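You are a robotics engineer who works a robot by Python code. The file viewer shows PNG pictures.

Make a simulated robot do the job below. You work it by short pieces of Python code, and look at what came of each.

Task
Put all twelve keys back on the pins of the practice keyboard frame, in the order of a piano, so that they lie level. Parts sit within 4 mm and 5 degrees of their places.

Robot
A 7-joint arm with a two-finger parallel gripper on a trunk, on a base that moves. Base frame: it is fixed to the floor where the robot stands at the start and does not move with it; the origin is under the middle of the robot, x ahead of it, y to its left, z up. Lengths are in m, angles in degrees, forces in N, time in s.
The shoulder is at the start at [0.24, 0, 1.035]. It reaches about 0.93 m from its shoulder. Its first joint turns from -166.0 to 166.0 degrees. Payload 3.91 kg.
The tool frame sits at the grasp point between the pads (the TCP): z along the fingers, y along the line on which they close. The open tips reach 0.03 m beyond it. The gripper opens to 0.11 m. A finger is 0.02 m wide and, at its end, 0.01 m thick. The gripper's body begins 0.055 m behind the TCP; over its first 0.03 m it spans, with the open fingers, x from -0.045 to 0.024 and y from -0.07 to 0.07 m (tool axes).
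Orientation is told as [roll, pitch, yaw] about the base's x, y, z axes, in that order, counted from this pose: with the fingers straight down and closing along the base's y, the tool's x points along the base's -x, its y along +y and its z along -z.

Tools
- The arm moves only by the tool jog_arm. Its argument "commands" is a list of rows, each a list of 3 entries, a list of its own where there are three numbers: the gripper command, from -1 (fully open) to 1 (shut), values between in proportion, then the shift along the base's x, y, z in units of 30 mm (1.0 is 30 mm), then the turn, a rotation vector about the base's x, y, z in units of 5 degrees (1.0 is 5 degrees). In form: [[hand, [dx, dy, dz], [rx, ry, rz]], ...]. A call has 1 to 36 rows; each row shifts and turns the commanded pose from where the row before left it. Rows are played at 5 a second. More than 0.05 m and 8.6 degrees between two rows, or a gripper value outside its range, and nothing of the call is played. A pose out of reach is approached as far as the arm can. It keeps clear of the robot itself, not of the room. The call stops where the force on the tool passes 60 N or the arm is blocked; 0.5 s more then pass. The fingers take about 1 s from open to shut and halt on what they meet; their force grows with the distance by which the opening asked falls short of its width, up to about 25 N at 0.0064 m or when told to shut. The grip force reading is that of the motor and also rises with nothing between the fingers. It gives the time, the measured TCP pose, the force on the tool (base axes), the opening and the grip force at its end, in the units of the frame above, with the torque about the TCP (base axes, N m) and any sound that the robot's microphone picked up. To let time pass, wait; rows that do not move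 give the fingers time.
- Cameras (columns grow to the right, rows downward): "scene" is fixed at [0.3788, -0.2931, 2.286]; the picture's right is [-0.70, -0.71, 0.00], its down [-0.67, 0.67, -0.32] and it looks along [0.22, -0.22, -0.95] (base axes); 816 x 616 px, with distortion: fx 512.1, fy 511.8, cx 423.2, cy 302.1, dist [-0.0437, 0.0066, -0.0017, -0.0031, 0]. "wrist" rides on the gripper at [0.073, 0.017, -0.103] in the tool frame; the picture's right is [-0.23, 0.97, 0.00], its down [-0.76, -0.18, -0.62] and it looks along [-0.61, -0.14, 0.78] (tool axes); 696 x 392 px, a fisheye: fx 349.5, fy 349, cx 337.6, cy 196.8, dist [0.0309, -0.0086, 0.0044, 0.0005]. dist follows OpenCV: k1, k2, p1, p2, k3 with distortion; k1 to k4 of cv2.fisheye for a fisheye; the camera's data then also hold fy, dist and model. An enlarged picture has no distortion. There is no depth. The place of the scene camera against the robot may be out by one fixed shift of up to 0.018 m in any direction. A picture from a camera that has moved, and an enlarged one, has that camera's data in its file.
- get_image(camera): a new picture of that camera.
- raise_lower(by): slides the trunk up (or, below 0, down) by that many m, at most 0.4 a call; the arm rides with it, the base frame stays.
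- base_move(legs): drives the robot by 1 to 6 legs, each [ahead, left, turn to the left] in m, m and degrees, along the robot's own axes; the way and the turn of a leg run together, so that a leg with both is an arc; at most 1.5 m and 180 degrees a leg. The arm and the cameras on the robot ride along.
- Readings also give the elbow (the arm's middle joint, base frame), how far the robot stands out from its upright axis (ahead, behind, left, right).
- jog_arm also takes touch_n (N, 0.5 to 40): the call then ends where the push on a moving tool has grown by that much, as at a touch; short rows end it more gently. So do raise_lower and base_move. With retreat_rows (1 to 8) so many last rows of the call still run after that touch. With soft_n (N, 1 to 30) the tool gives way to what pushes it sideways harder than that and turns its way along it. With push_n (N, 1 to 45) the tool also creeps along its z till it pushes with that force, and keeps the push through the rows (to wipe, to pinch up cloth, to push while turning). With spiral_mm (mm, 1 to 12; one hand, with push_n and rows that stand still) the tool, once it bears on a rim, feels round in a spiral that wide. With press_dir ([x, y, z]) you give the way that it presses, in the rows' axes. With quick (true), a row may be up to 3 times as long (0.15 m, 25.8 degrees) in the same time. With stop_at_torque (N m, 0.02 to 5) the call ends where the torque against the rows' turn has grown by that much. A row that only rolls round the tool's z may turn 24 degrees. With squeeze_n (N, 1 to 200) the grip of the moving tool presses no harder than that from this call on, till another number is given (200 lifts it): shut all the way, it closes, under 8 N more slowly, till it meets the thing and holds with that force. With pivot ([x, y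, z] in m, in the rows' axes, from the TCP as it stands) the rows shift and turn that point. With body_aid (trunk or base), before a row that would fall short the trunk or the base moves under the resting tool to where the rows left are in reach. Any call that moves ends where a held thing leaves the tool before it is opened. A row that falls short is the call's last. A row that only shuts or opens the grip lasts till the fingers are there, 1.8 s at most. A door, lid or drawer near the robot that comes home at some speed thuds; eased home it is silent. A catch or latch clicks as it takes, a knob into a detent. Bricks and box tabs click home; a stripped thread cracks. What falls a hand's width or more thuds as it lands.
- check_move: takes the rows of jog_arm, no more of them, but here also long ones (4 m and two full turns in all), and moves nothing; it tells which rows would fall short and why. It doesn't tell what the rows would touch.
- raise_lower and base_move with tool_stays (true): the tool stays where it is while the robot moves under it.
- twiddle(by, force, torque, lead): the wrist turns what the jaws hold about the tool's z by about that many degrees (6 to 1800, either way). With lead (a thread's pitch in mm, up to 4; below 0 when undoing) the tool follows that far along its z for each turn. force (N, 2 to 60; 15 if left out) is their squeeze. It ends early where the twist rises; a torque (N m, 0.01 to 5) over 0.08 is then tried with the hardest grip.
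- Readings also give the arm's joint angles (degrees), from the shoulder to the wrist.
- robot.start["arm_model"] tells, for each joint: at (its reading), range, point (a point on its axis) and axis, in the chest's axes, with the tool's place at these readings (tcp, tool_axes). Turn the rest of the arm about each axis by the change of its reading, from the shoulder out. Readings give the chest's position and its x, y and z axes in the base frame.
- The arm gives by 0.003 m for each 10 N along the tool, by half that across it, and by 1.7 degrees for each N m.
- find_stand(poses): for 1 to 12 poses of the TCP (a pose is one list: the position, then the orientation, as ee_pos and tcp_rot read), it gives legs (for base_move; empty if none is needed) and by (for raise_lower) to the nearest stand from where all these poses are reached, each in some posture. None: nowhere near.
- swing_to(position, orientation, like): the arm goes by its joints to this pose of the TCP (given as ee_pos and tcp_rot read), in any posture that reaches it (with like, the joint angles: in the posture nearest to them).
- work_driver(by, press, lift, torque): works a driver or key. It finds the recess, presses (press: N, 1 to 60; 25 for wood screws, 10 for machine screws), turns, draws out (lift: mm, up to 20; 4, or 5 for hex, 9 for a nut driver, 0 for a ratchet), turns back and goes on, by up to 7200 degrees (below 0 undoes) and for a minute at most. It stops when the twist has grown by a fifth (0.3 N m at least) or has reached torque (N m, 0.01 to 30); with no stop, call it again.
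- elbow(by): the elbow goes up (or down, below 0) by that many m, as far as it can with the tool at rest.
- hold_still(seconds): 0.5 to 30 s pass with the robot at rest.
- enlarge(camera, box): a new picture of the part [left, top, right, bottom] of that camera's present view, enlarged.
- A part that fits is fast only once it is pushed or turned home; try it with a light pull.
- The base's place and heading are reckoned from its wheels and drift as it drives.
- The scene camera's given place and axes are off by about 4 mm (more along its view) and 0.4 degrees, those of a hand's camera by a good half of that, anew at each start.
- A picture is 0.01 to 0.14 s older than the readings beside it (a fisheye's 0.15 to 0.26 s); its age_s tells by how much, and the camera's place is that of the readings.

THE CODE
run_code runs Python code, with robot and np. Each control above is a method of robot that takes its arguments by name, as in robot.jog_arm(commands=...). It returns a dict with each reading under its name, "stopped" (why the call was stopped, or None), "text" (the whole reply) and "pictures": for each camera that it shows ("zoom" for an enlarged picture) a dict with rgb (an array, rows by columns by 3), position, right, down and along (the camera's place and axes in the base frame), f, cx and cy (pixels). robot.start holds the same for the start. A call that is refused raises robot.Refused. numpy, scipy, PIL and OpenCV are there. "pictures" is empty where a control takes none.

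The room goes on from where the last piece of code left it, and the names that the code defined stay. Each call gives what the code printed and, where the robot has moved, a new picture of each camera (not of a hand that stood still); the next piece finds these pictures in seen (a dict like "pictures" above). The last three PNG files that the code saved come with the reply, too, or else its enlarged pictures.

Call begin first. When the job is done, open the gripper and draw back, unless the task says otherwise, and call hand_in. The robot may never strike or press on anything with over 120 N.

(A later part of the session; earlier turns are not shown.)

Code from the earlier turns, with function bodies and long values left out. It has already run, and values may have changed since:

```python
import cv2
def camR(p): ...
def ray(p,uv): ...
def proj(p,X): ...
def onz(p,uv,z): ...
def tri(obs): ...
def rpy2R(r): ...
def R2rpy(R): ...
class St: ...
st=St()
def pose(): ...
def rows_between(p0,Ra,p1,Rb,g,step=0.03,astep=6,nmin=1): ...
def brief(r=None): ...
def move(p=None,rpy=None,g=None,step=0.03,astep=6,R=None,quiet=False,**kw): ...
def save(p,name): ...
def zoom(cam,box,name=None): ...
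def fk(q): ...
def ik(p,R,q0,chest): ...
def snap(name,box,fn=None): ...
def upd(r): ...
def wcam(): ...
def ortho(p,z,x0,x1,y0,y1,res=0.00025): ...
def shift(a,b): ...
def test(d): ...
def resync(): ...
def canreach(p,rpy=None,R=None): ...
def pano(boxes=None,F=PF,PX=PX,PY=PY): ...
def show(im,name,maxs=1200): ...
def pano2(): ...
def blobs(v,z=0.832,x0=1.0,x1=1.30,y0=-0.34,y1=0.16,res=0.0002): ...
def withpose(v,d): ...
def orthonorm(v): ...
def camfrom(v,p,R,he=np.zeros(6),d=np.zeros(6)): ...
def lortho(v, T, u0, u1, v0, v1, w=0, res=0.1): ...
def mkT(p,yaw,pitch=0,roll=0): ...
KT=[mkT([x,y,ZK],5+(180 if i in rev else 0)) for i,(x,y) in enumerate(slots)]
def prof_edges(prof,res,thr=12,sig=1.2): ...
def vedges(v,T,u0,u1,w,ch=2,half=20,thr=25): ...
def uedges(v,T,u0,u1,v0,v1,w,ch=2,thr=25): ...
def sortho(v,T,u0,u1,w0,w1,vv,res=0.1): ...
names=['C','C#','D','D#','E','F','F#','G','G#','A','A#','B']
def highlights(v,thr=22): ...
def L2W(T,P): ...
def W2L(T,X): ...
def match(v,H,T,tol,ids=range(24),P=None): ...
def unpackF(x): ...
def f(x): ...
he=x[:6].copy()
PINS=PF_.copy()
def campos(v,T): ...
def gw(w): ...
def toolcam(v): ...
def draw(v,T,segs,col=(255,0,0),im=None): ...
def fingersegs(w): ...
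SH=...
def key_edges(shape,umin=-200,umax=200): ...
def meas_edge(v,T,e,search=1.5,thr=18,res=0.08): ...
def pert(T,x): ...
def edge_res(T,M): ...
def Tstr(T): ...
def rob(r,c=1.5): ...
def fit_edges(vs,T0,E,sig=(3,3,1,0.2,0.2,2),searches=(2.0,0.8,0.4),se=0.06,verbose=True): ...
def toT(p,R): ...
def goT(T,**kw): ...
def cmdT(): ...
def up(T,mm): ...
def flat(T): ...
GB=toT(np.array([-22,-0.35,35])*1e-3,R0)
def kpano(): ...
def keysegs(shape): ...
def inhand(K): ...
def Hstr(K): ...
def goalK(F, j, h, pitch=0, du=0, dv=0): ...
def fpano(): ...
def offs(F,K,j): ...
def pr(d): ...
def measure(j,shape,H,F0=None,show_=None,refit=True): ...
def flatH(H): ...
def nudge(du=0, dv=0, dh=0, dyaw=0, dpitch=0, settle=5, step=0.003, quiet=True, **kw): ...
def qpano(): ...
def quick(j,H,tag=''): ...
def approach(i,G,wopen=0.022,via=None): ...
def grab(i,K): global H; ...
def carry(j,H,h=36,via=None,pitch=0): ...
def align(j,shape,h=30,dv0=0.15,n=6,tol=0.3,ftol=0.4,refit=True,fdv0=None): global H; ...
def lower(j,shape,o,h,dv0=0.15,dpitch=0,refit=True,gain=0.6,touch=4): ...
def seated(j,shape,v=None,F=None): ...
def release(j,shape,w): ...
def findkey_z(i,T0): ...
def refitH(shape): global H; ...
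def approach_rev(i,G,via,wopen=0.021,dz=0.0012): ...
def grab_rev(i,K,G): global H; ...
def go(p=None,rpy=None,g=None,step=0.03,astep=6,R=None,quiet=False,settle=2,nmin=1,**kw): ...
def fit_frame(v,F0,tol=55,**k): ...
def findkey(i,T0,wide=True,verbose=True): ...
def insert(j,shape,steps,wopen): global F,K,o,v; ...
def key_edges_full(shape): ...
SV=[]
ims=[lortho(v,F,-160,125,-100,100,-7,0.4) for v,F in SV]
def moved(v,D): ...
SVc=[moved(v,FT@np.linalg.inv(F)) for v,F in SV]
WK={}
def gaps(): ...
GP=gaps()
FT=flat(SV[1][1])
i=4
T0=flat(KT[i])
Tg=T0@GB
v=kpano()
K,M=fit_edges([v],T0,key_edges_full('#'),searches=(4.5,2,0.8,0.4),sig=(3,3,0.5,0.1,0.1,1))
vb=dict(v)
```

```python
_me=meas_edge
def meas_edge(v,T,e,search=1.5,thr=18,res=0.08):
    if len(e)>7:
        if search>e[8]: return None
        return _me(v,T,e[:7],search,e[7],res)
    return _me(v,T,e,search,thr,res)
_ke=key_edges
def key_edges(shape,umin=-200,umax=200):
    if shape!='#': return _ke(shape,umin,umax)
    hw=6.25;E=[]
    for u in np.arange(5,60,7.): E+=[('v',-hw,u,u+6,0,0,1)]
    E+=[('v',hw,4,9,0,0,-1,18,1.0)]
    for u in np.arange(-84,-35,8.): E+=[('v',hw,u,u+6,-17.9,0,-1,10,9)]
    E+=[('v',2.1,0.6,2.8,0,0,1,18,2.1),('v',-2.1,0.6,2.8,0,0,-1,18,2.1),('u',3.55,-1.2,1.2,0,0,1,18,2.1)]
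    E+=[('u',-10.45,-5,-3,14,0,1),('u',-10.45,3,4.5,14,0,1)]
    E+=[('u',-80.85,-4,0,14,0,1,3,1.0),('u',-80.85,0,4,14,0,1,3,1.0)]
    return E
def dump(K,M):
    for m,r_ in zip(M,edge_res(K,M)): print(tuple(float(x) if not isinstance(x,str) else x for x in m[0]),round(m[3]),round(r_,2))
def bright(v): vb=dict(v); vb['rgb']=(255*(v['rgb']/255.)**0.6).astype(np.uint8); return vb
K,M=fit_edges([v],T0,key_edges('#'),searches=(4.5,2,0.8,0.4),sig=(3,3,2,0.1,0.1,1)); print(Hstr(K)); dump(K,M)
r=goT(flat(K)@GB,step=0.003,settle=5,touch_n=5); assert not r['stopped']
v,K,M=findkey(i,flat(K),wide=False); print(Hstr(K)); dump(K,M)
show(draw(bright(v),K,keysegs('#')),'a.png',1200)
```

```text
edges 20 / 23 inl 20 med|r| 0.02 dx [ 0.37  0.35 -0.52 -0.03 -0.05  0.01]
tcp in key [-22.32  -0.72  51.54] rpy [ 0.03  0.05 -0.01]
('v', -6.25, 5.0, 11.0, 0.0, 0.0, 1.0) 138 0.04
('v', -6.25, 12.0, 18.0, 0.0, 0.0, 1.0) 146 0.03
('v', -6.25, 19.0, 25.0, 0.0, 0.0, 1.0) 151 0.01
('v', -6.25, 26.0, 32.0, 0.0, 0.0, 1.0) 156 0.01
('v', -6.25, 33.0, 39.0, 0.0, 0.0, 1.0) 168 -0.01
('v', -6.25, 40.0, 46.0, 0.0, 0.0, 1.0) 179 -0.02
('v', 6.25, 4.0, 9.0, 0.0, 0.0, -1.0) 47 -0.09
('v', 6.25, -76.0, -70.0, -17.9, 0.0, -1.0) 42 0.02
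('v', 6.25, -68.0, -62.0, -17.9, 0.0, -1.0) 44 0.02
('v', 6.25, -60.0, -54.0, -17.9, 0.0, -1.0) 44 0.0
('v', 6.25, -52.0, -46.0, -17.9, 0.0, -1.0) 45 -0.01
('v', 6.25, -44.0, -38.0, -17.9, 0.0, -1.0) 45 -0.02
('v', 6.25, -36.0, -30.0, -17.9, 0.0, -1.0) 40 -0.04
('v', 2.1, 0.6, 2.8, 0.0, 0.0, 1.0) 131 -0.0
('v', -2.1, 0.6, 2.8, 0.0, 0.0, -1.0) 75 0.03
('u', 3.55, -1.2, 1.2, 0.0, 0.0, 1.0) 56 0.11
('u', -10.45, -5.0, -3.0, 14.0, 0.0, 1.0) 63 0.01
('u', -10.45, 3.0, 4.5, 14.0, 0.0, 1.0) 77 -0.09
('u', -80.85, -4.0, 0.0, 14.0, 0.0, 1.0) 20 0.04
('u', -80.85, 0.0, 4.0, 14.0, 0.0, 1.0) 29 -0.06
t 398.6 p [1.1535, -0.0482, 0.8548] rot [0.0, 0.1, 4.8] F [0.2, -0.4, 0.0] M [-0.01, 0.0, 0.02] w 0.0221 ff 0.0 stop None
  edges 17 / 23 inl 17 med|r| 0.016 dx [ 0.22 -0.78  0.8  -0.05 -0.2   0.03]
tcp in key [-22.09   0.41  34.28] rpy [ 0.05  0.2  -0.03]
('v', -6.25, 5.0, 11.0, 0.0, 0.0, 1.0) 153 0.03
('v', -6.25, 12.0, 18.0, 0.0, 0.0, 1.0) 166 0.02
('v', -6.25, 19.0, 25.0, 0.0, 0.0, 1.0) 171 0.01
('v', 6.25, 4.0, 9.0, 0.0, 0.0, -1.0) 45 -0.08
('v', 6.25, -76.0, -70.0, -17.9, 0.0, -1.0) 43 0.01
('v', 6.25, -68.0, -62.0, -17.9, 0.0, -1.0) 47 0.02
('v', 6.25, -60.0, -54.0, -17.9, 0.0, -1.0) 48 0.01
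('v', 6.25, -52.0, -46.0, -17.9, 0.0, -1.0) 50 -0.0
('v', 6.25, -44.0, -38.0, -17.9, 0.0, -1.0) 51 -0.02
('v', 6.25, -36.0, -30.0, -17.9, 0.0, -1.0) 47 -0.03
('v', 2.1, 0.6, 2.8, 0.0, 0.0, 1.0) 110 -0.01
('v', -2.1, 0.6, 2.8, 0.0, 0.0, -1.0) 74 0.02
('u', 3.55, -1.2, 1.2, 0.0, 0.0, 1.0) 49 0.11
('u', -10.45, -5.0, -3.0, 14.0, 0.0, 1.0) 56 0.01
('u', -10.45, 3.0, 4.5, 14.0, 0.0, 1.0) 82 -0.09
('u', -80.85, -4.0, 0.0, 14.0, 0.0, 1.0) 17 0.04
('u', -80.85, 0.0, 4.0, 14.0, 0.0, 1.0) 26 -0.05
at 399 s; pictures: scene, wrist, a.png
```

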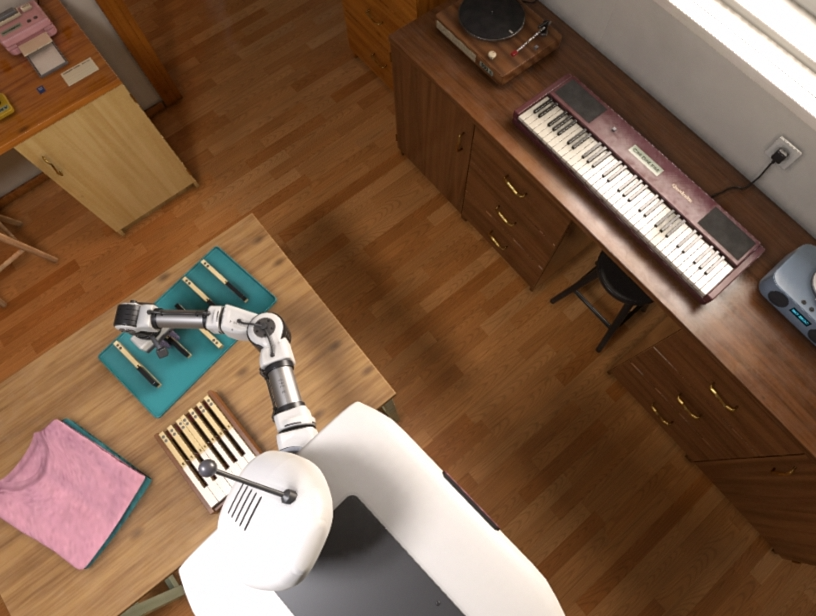

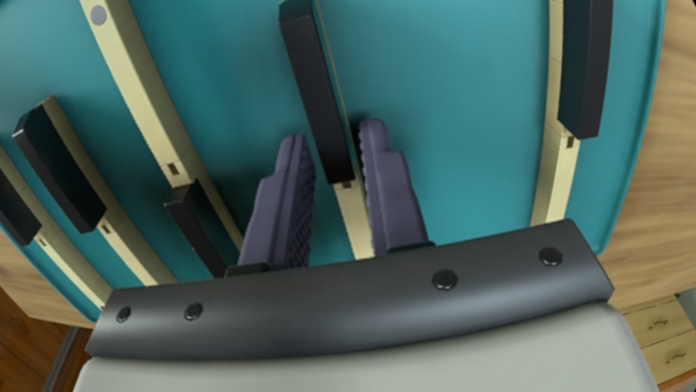

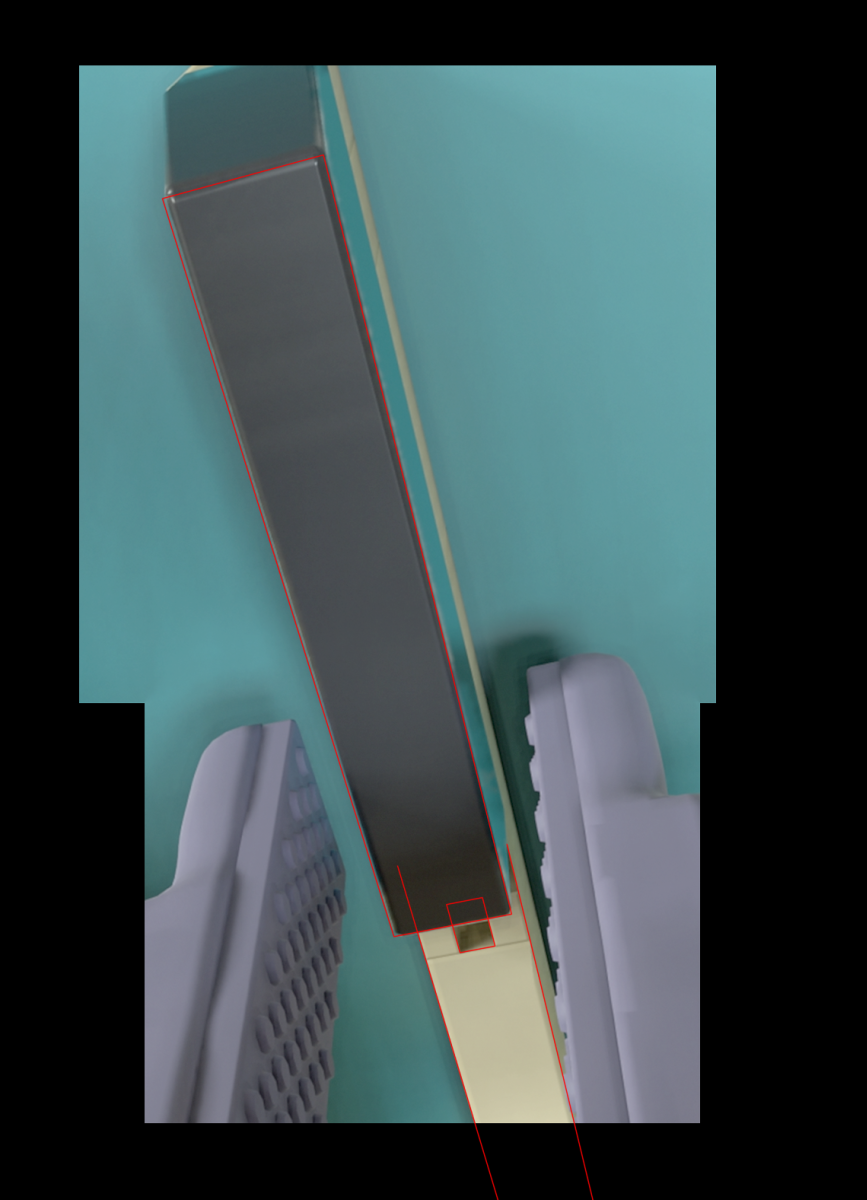

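```python
def kpano(): 
    v=pano([[255,0,385,130],[270,90,400,220],[290,160,410,280]],F=1900,PX=(-0.3,0.3),PY=(-0.68,0.25)); return camfrom(v,*v['cmd'],he)
def fpano():
    v=pano([[255,0,385,130],[275,120,405,250],[150,110,300,260],[365,90,515,240],[150,0,290,140],[365,0,505,140]],F=1700,PX=(-0.7,0.7),PY=(-0.7,0.25)); return camfrom(v,*v['cmd'],he)
r=go(g=1.0,settle=5)
v,K,M=findkey(i,K,wide=False); print(Hstr(K)); H=inhand(K); v0=v
r=goT(up(cmdT(),14),step=0.004,settle=5)
v=kpano(); K,M=fit_edges([v],cmdT()@H,key_edges('#'),searches=(2,0.8,0.4),sig=(2,1,2,0.1,1.0,0.5)); print(Hstr(K)); dump(K,M)
show(np.hstack([draw(bright(v0),v0 and camfrom(v0,*v0['cmd'],he) and toT(*v0['cmd'])@H,keysegs('#')),draw(bright(v),K,keysegs('#'))]),'a.png',1600)
```

```text
t 400.4 p [1.1534, -0.0481, 0.8548] rot [0.0, 0.1, 4.8] F [0.1, 0.1, 0.4] M [0.01, -0.01, 0.0] w 0.0114 ff 25.2 stop None
  edges 16 / 23 inl 16 med|r| 0.012 dx [ 0.08  0.52  0.01 -0.05 -0.05 -0.14]
tcp in key [-22.14  -0.19  34.29] rpy [0.1  0.26 0.11]
t 402.3 p [1.1536, -0.0485, 0.8694] rot [0.0, 0.2, 4.8] F [0.2, -0.9, -0.4] M [-0.02, 0.03, -0.02] w 0.0114 ff 25.1 stop None
  edges 15 / 23 inl 15 med|r| 0.009 dx [-0.07  0.03 -0.01 -0.    0.15 -0.  ]
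tcp in key [-22.16  -0.22  34.24] rpy [0.1  0.11 0.12]
('v', -6.25, 5.0, 11.0, 0.0, 0.0, 1.0) 146 0.01
('v', -6.25, 12.0, 18.0, 0.0, 0.0, 1.0) 151 0.01
('v', -6.25, 19.0, 25.0, 0.0, 0.0, 1.0) 149 0.01
('v', -6.25, 26.0, 32.0, 0.0, 0.0, 1.0) 161 0.01
('v', -6.25, 33.0, 39.0, 0.0, 0.0, 1.0) 180 -0.0
('v', 6.25, -76.0, -70.0, -17.9, 0.0, -1.0) 58 0.01
('v', 6.25, -68.0, -62.0, -17.9, 0.0, -1.0) 65 0.01
('v', 6.25, -60.0, -54.0, -17.9, 0.0, -1.0) 65 0.0
('v', 6.25, -52.0, -46.0, -17.9, 0.0, -1.0) 65 0.0
('v', 6.25, -44.0, -38.0, -17.9, 0.0, -1.0) 66 -0.0
('v', 6.25, -36.0, -30.0, -17.9, 0.0, -1.0) 61 -0.02
('v', -2.1, 0.6, 2.8, 0.0, 0.0, -1.0) 52 -0.03
('u', -10.45, -5.0, -3.0, 14.0, 0.0, 1.0) 55 0.0
('u', -80.85, -4.0, 0.0, 14.0, 0.0, 1.0) 19 0.05
('u', -80.85, 0.0, 4.0, 14.0, 0.0, 1.0) 29 -0.05
at 402 s; pictures: scene, wrist, a.png
```

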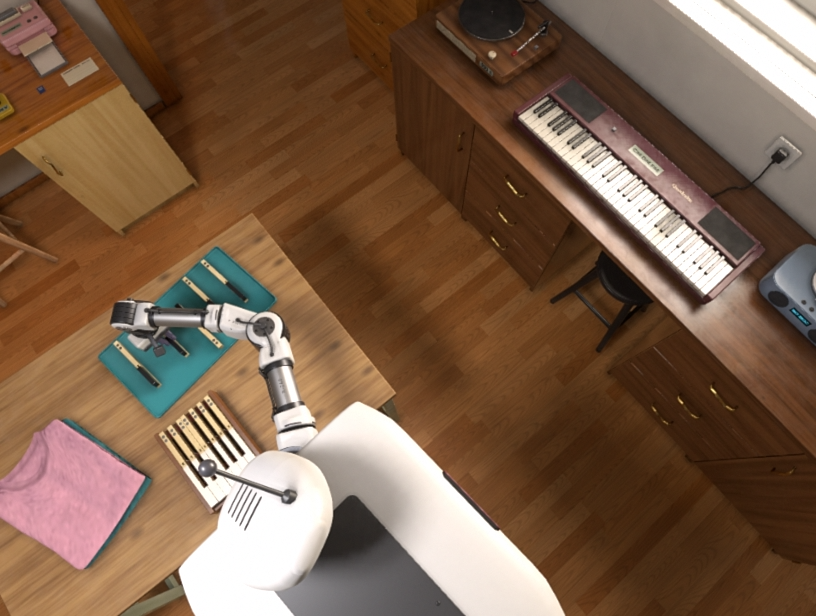

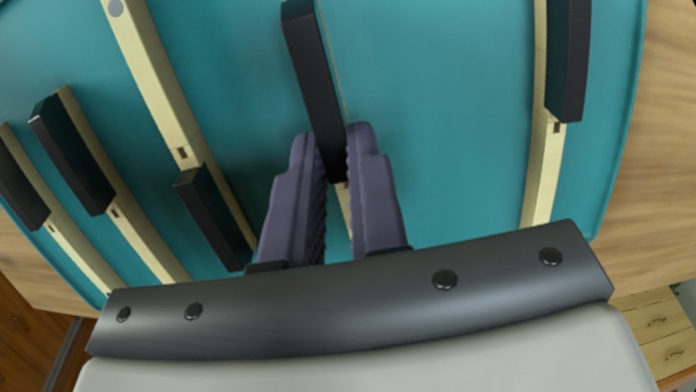

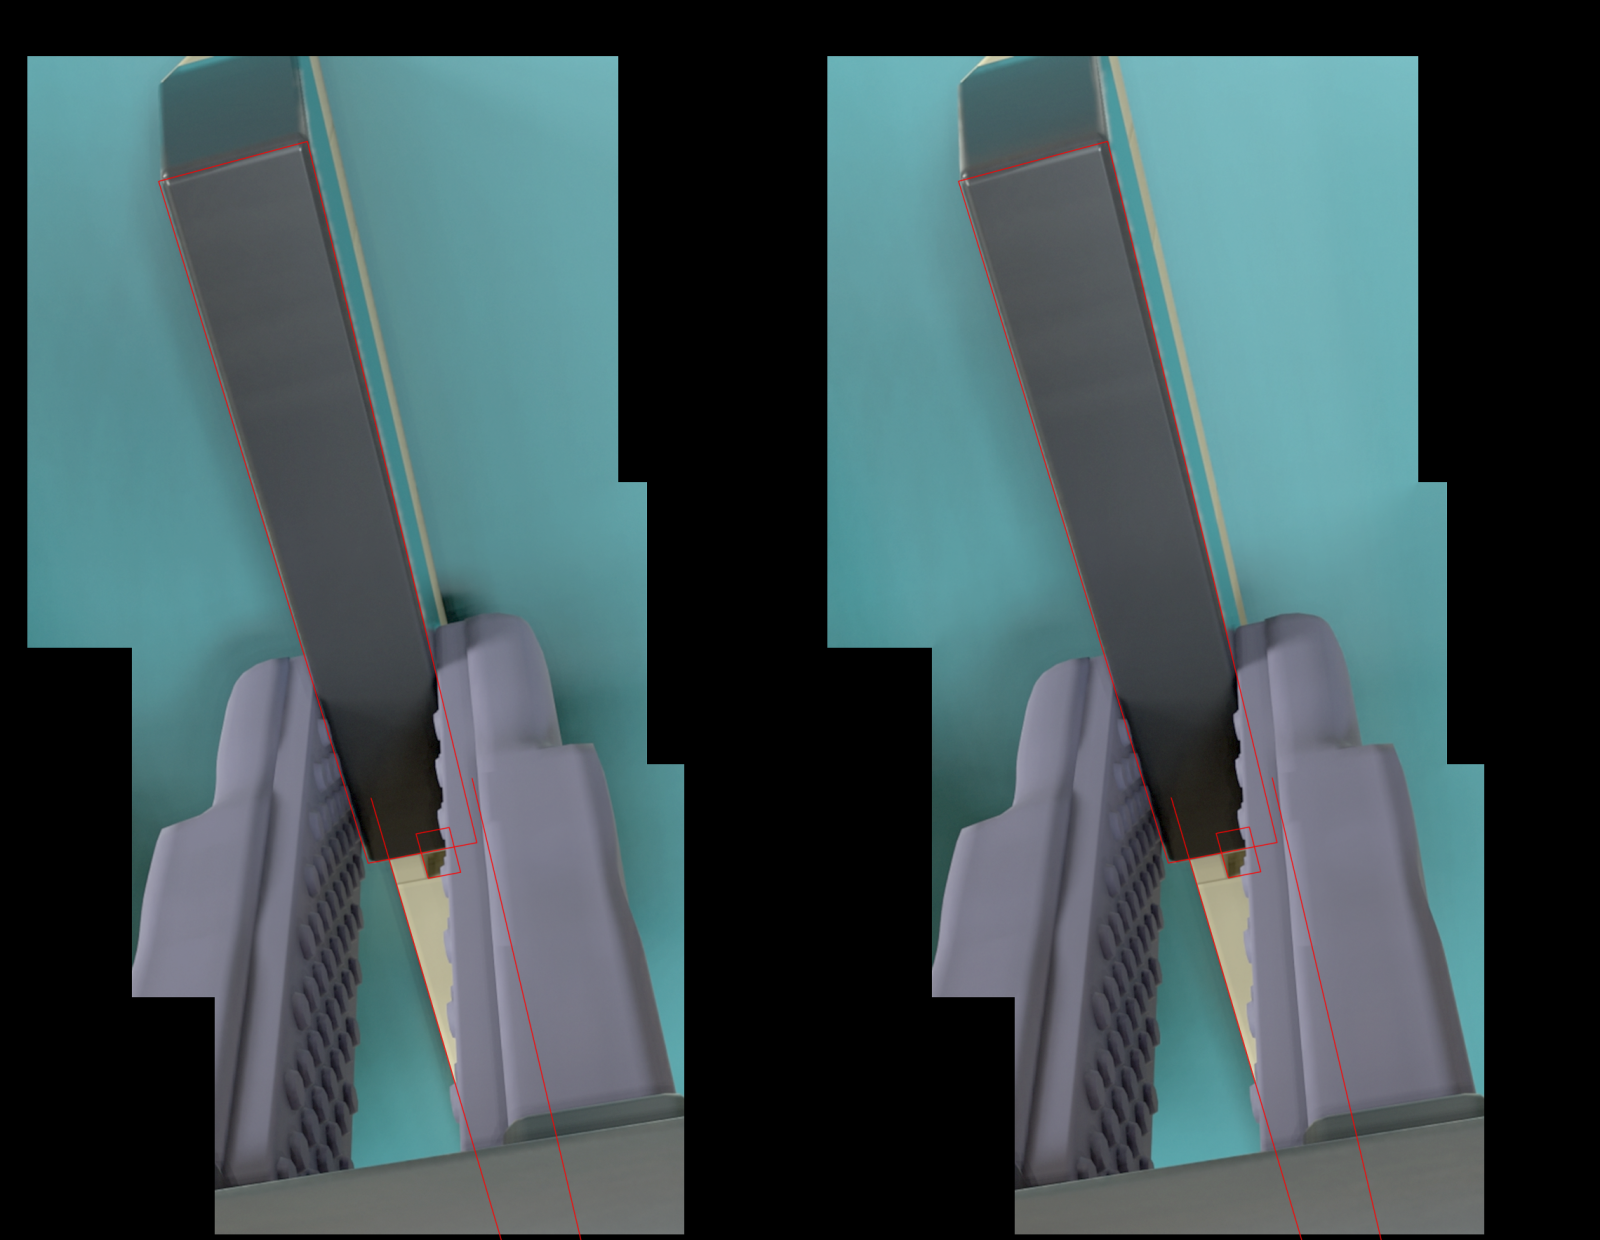

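```python
Gh=np.linalg.inv(inhand(K)); Gh=toT(Gh[:3,3],rpy2R([0.05,0.1,R2rpy(Gh[:3,:3])[2]])); H=np.linalg.inv(Gh)
def nb_edges(shape,side):
    hw=SH[shape][0];E=[]
    for u in np.arange(-86,-14,8.): E+=[('v',-hw,u,u+6,1.9,2,1)]
    if side=='L':
        for u in np.arange(-86,-14,8.): E+=[('v',hw,u,u+6,1.9,2,-1)]
    return E
def nbcheck(v,K,F,j):
    # neighbours' inner edges in the held key's own axes
    out={}
    for jj,side in ((j-1,'L'),(j+1,'R')):
        T0=F@WK[jj]; x=np.zeros(6)
        T,M=fit_edges([v],T0,nb_edges(names[jj],side),searches=(1.0,0.5),sig=(0.01,0.5,0.05,0.01,0.01,0.3),verbose=False)
        hw=SH[names[jj]][0]*(-1 if side=='L' else 1)
        P=W2L(F,L2W(T,[[u,hw,0] for u in (-86,0,110)])); Q=W2L(F,L2W(K,[[u,6.25*(1 if side=='L' else -1),-18] for u in (-86,0,110)]))
        d=np.linalg.inv(T0)@T
        out[side]=(P[:,1]-Q[:,1])*(1 if side=='L' else -1)
        print('   ',side,'clear front/mid/rear',np.round(out[side],2),'n',len(M),'moved dv %.2f yaw %.2f'%(d[1,3]*1e3,np.degrees(d[1,0])))
    return out
def slip(v,H):
    K0=cmdT()@H; M=[m for m in (meas_edge(v,K0,e,1.0) for e in key_edges('#') if e[0]=='u' and e[4]==14 or (e[0]=='v' and e[1]==-6.25)) if m]
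    print('    slip check',[(m[0][0],round(float(m[0][1] if m[0][0]=='u' else m[0][2])),round(float(r_),2)) for m,r_ in zip(M,edge_res(K0,M))])
def measure(j,shape,H,F0=None,show_=None,refit=True):
    v=fpano(); K=cmdT()@H
    if shape!='#' and refit: K,M=fit_edges([v],K,key_edges(shape,-70,45),searches=(1.0,0.5),sig=(1,1,1,0.1,0.3,0.3))
    F,m=fit_frame(v,FT if F0 is None else F0,thr=13); o=offs(F,K,j); pr(o)
    assert len(m)>=4
    if shape=='#': o['nb']=nbcheck(v,K,F,j); slip(v,H)
    return v,K,F,o
j=3
carry(j,H,h=38,pitch=1.5)
v,K,F,o=measure(j,'#',H)
im=draw(v,K,keysegs('#'))
for p_ in proj(v,L2W(F,PINS)): cv2.circle(im,tuple(np.round(p_).astype(int)),12,(0,255,0),1)
show(im,'a.png',1700)
```

```text
t 409.0 p [0.8162, 0.0877, 0.9219] rot [0.0, -1.2, -2.3] F [-0.1, 0.3, -1.2] M [-0.02, 0.0, -0.03] w 0.0114 ff 24.8 stop None
[29.9, 86.9, -83.5, 135.6, 91.3, -97.2, 108.0]
  pins [0, 1, 6, 7, 8, 9, 10, 11, 13, 18, 20] rms px 1.33 dx [-0.6   0.37  0.79  0.02 -0.24 -0.01]
   du=1.11 dv=-0.37 h=37.20 front_dv=-0.38 front_h=35.59 roll=-0.02 pitch=1.26 yaw=0.01
    L clear front/mid/rear [1.03 1.83 2.86] n 15 moved dv 0.09 yaw 0.17
    R clear front/mid/rear [ 0.38 -0.14 -0.8 ] n 9 moved dv 0.01 yaw 0.14
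    slip check [('v', 19, 0.1), ('v', 26, 0.11), ('v', 33, 0.09), ('u', -10, 0.16), ('u', -81, 0.17), ('u', -81, 0.11)]
at 409 s; pictures: scene, wrist, a.png
```

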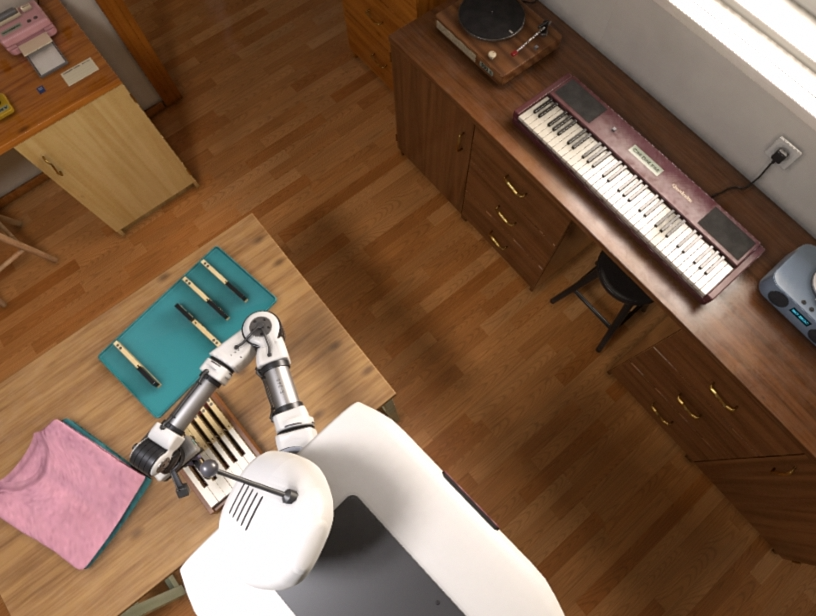

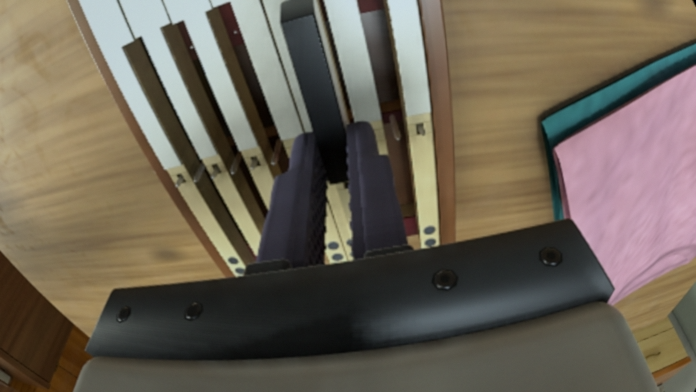

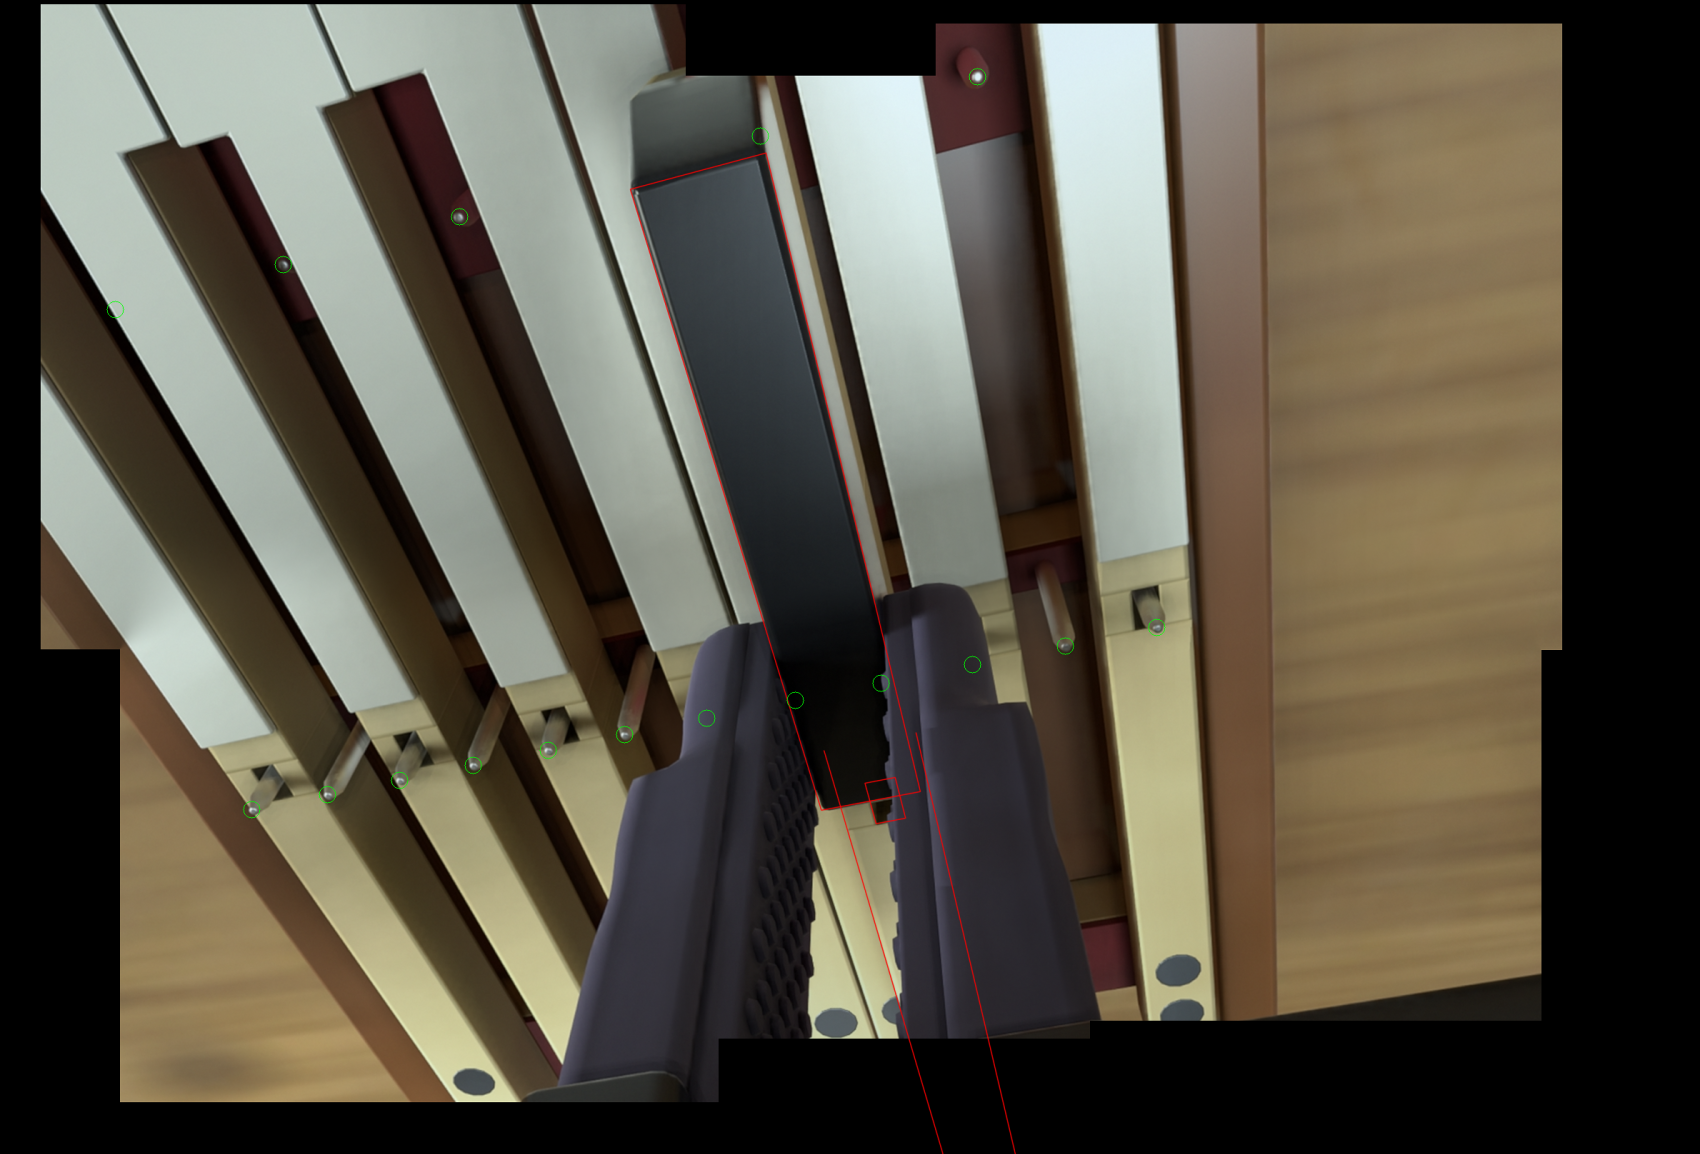

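```python
def gaperr(j,o):
    s=(o['nb']['R']-o['nb']['L'])/2          # key offset from the gap's centre line (front, mid, rear)
    want=min(0.0,0.35-GP[j][1][0])
    ev=s[1]-want; ey=np.degrees((s[2]-s[0])/196)
    print('    ev %.2f ey %.2f'%(ev,ey)); return ev,ey
def align_b(j,h=30,n=7,tol=0.25,ytol=0.09,first=None):
    for it in range(n):
        v,K,F,o=first if (it==0 and first) else measure(j,'#',H)
        ev,ey=gaperr(j,o); eu=o['du']-0.2
        if abs(ev)<tol and abs(ey)<ytol and abs(eu)<0.7 and abs(o['h']-h)<1.5: o['ok']=1; return v,K,F,o
        if it==n-1: break
        g=1.0 if it==0 else 0.7
        if abs(ey)>0.06:
            nudge(du=-g*eu,dv=-g*ev,dh=h-o['h'],dyaw=-ey*g+0.8,settle=2); nudge(dyaw=-0.8)
        else: nudge(du=-g*eu,dv=-g*ev,dh=h-o['h'])
    print('NOT ALIGNED'); o['ok']=0; return v,K,F,o
def lower_b(j,o,h,dpitch=0,gain=0.6,touch=5):
    ev,ey=gaperr(j,o); eu=o['du']-0.2
    r=nudge(du=-gain*eu if abs(eu)>0.4 else 0,dv=-gain*ev if abs(ev)>0.15 else 0,dh=h-o['h'],dpitch=dpitch,step=0.001,touch_n=touch,quiet=False,nmin=4)
    v,K,F,o=measure(j,'#',H); ev,ey=gaperr(j,o)
    o['ok']=int(not r['stopped'] and abs(ev)<0.7 and abs(ey)<0.35 and np.linalg.norm(st.r['contact_force'])<4.5)
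    return v,K,F,o
v,K,F,o=align_b(j,first=(v,K,F,o))
for h in (21,13):
    if not o['ok']: break
    v,K,F,o=lower_b(j,o,h)
show(v,'a.png',1500)
```

```text
ev -0.76 ey -0.44
  pins [6, 7, 8, 9, 10, 11, 13] rms px 1.08 dx [-0.82  0.03  1.79  0.11  0.02 -0.13]
   du=0.30 dv=0.74 h=28.94 front_dv=0.01 front_h=27.02 roll=-0.11 pitch=1.52 yaw=0.58
    L clear front/mid/rear [0.89 0.76 0.6 ] n 16 moved dv 0.13 yaw 0.11
    R clear front/mid/rear [0.45 0.86 1.38] n 9 moved dv 0.12 yaw 0.08
    slip check [('v', 19, 0.12), ('v', 26, 0.12), ('v', 33, 0.1), ('u', -10, 0.15), ('u', -81, 0.17), ('u', -81, 0.12)]
    ev 0.27 ey 0.18
  pins [0, 6, 8, 9, 10, 11, 13, 18, 20] rms px 1.33 dx [-0.52  0.15  1.68 -0.16 -0.24  0.05]
   du=0.05 dv=0.41 h=30.27 front_dv=0.08 front_h=28.66 roll=0.16 pitch=1.26 yaw=0.26
    L clear front/mid/rear [0.71 1.   1.38] n 16 moved dv 0.04 yaw 0.08
    R clear front/mid/rear [0.76 0.6  0.4 ] n 9 moved dv 0.04 yaw 0.15
    slip check [('v', 19, 0.13), ('v', 26, 0.13), ('v', 33, 0.12), ('u', -10, 0.16), ('u', -81, 0.17), ('u', -81, 0.12)]
    ev 0.02 ey -0.15
  pins [0, 6, 7, 8, 9, 10, 11, 13, 18, 20] rms px 1.37 dx [-0.45 -0.05  0.81 -0.13 -0.29 -0.16]
   du=-0.03 dv=0.61 h=30.85 front_dv=-0.13 front_h=29.31 roll=0.13 pitch=1.21 yaw=0.58
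    L clear front/mid/rear [1.   0.82 0.59] n 16 moved dv 0.06 yaw 0.07
    R clear front/mid/rear [0.45 0.79 1.23] n 9 moved dv 0.06 yaw 0.13
    slip check [('v', 19, 0.14), ('v', 26, 0.15), ('v', 33, 0.13), ('u', -10, 0.15), ('u', -81, 0.17), ('u', -81, 0.12)]
    ev 0.20 ey 0.17
  pins [6, 7, 8, 9, 10, 11, 13, 18] rms px 1.35 dx [-0.47  0.04  1.9  -0.05 -0.06 -0.03]
   du=0.20 dv=0.38 h=28.87 front_dv=-0.04 front_h=27.04 roll=0.05 pitch=1.44 yaw=0.33
    L clear front/mid/rear [0.94 1.14 1.4 ] n 16 moved dv 0.15 yaw 0.08
    R clear front/mid/rear [0.4  0.47 0.55] n 9 moved dv 0.14 yaw 0.07
    slip check [('v', 5, 0.11), ('v', 19, 0.14), ('v', 26, 0.16), ('v', 33, 0.13), ('u', -10, 0.15), ('u', -81, 0.17), ('u', -81, 0.12)]
    ev -0.12 ey -0.05
    ev -0.12 ey -0.05
t 420.2 p [0.8157, 0.087, 0.9057] rot [0.3, -1.3, -2.0] F [-0.1, 0.1, -0.1] M [0.02, 0.04, 0.01] w 0.0114 ff 24.8 stop None
  pins [0, 6, 7, 8, 9, 10, 11] rms px 0.61 dx [-0.85  0.54  2.5   0.05  0.    0.21]
   du=0.71 dv=-0.13 h=20.34 front_dv=-0.24 front_h=18.43 roll=-0.05 pitch=1.50 yaw=0.09
    L clear front/mid/rear [1.35 1.64 2.01] n 15 moved dv 0.15 yaw -0.10
    R clear front/mid/rear [-0.57 -0.04  0.64] n 9 moved dv 0.15 yaw -0.48
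    slip check [('v', 5, 0.11), ('v', 12, 0.14), ('v', 19, 0.15), ('v', 26, 0.17), ('v', 33, 0.14), ('u', -10, 0.15), ('u', -81, 0.17), ('u', -81, 0.12)]
    ev -0.62 ey 0.08
    ev -0.62 ey 0.08
t 423.0 p [0.8149, 0.0872, 0.899] rot [0.3, -1.3, -2.0] F [0.3, -0.5, 0.5] M [-0.01, 0.02, -0.01] w 0.0114 ff 25.0 stop None
  pins [1, 6, 7, 8, 9, 10, 11] rms px 0.76 dx [-0.84  0.56  1.81 -0.07 -0.    0.12]
   du=0.35 dv=0.25 h=13.76 front_dv=0.02 front_h=11.85 roll=0.07 pitch=1.50 yaw=0.18
    L clear front/mid/rear [1.17 1.56 2.05] n 15 moved dv 0.43 yaw 0.05
    R clear front/mid/rear [0.42 0.25 0.02] n 8 moved dv 0.24 yaw 0.08
    slip check [('v', 5, 0.12), ('v', 12, 0.14), ('v', 19, 0.16), ('v', 26, 0.17), ('v', 33, 0.16), ('u', -10, 0.15), ('u', -81, 0.17), ('u', -81, 0.12)]
    ev -0.44 ey -0.19
at 423 s; pictures: scene, wrist, a.png
```

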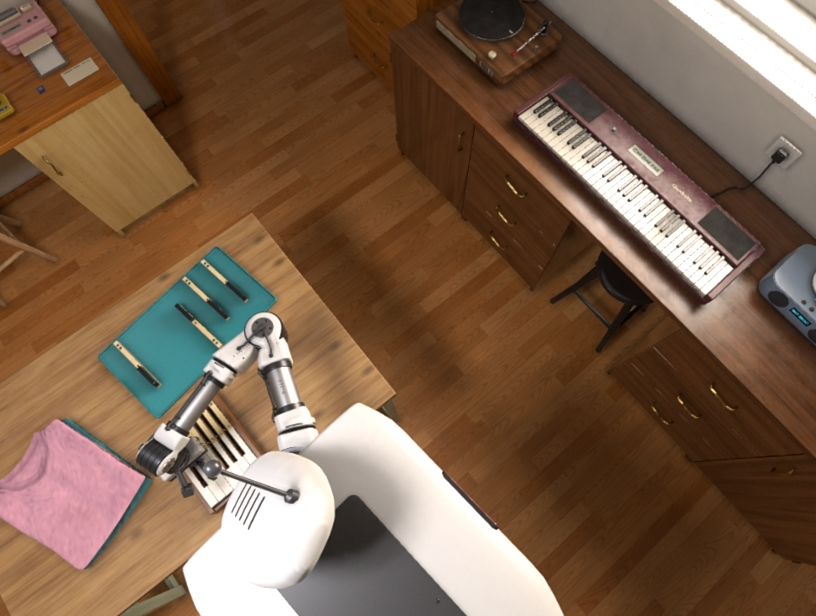

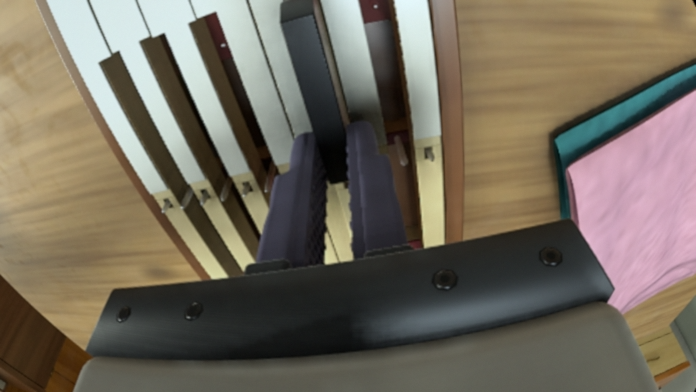

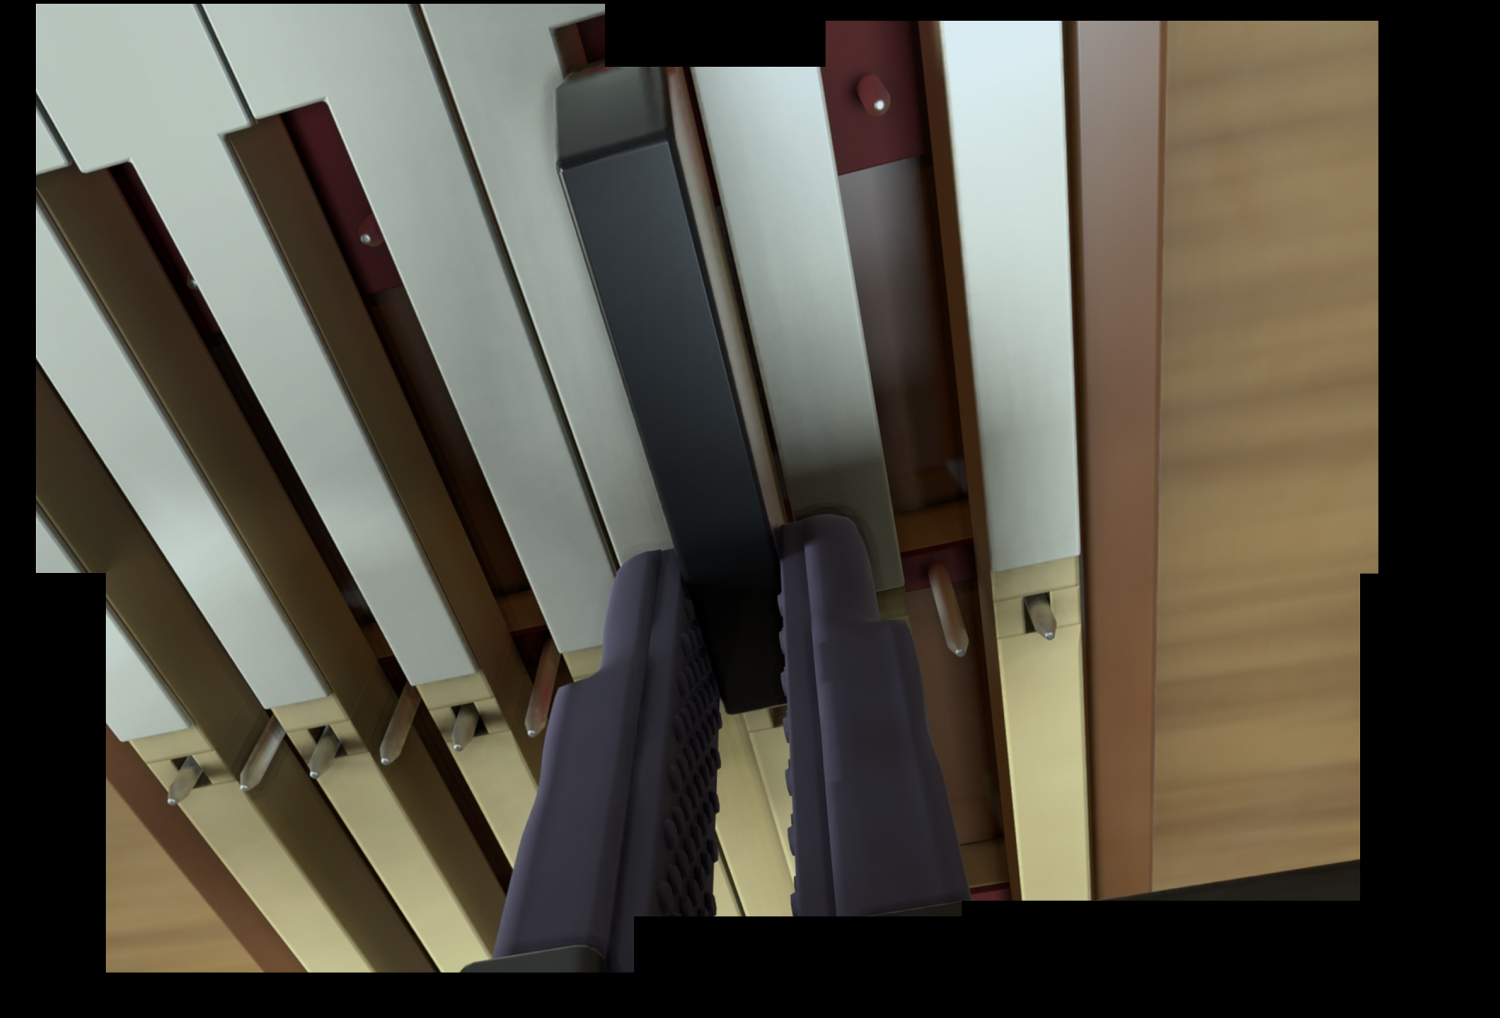

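```python
for h,dp in ((7,0),(2,-1.0)):
    if not o['ok']: break
    v,K,F,o=lower_b(j,o,h,dpitch=dp,gain=0.4)
show(v,'a.png',1500)
```

```text
ev -0.44 ey -0.19
t 425.6 p [0.816, 0.0865, 0.894] rot [0.3, -1.3, -2.0] F [0.2, 0.9, -0.7] M [0.01, 0.01, 0.0] w 0.0114 ff 25.7 stop None
  pins [1, 3, 6, 7, 8, 9, 10, 11] rms px 0.61 dx [-0.8   0.66  1.3  -0.11 -0.    0.11]
   du=0.30 dv=0.34 h=7.53 front_dv=0.11 front_h=5.62 roll=0.11 pitch=1.50 yaw=0.18
    L clear front/mid/rear [1.1  1.47 1.93] n 15 moved dv 0.44 yaw 0.04
    R clear front/mid/rear [0.52 0.34 0.11] n 8 moved dv 0.24 yaw 0.08
    slip check [('v', 5, 0.12), ('v', 12, 0.14), ('v', 19, 0.16), ('v', 26, 0.18), ('v', 33, 0.16), ('u', -10, 0.14), ('u', -81, 0.17), ('u', -81, 0.12)]
    ev -0.34 ey -0.18
    ev -0.34 ey -0.18
t 428.0 p [0.8159, 0.0871, 0.8875] rot [0.3, -0.4, -2.1] F [0.4, 0.0, 0.2] M [0.02, 0.04, -0.03] w 0.0114 ff 24.7 stop None
  pins [1, 3, 6, 7, 8, 9, 10, 11] rms px 0.75 dx [-0.61  0.69  1.8  -0.16 -0.    0.2 ]
   du=-0.15 dv=0.48 h=1.53 front_dv=0.35 front_h=0.90 roll=0.17 pitch=0.50 yaw=0.10
    L clear front/mid/rear [0.87 1.37 2.  ] n 14 moved dv 0.48 yaw 0.05
    R clear front/mid/rear [ 0.84  0.46 -0.02] n 8 moved dv 0.26 yaw 0.14
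    slip check [('v', 5, 0.14), ('v', 12, 0.16), ('v', 19, 0.18), ('v', 26, 0.21), ('v', 33, 0.23), ('u', -10, 0.05), ('u', -81, 0.16), ('u', -81, 0.11)]
    ev -0.23 ey -0.29
at 428 s; pictures: scene, wrist, a.png
```

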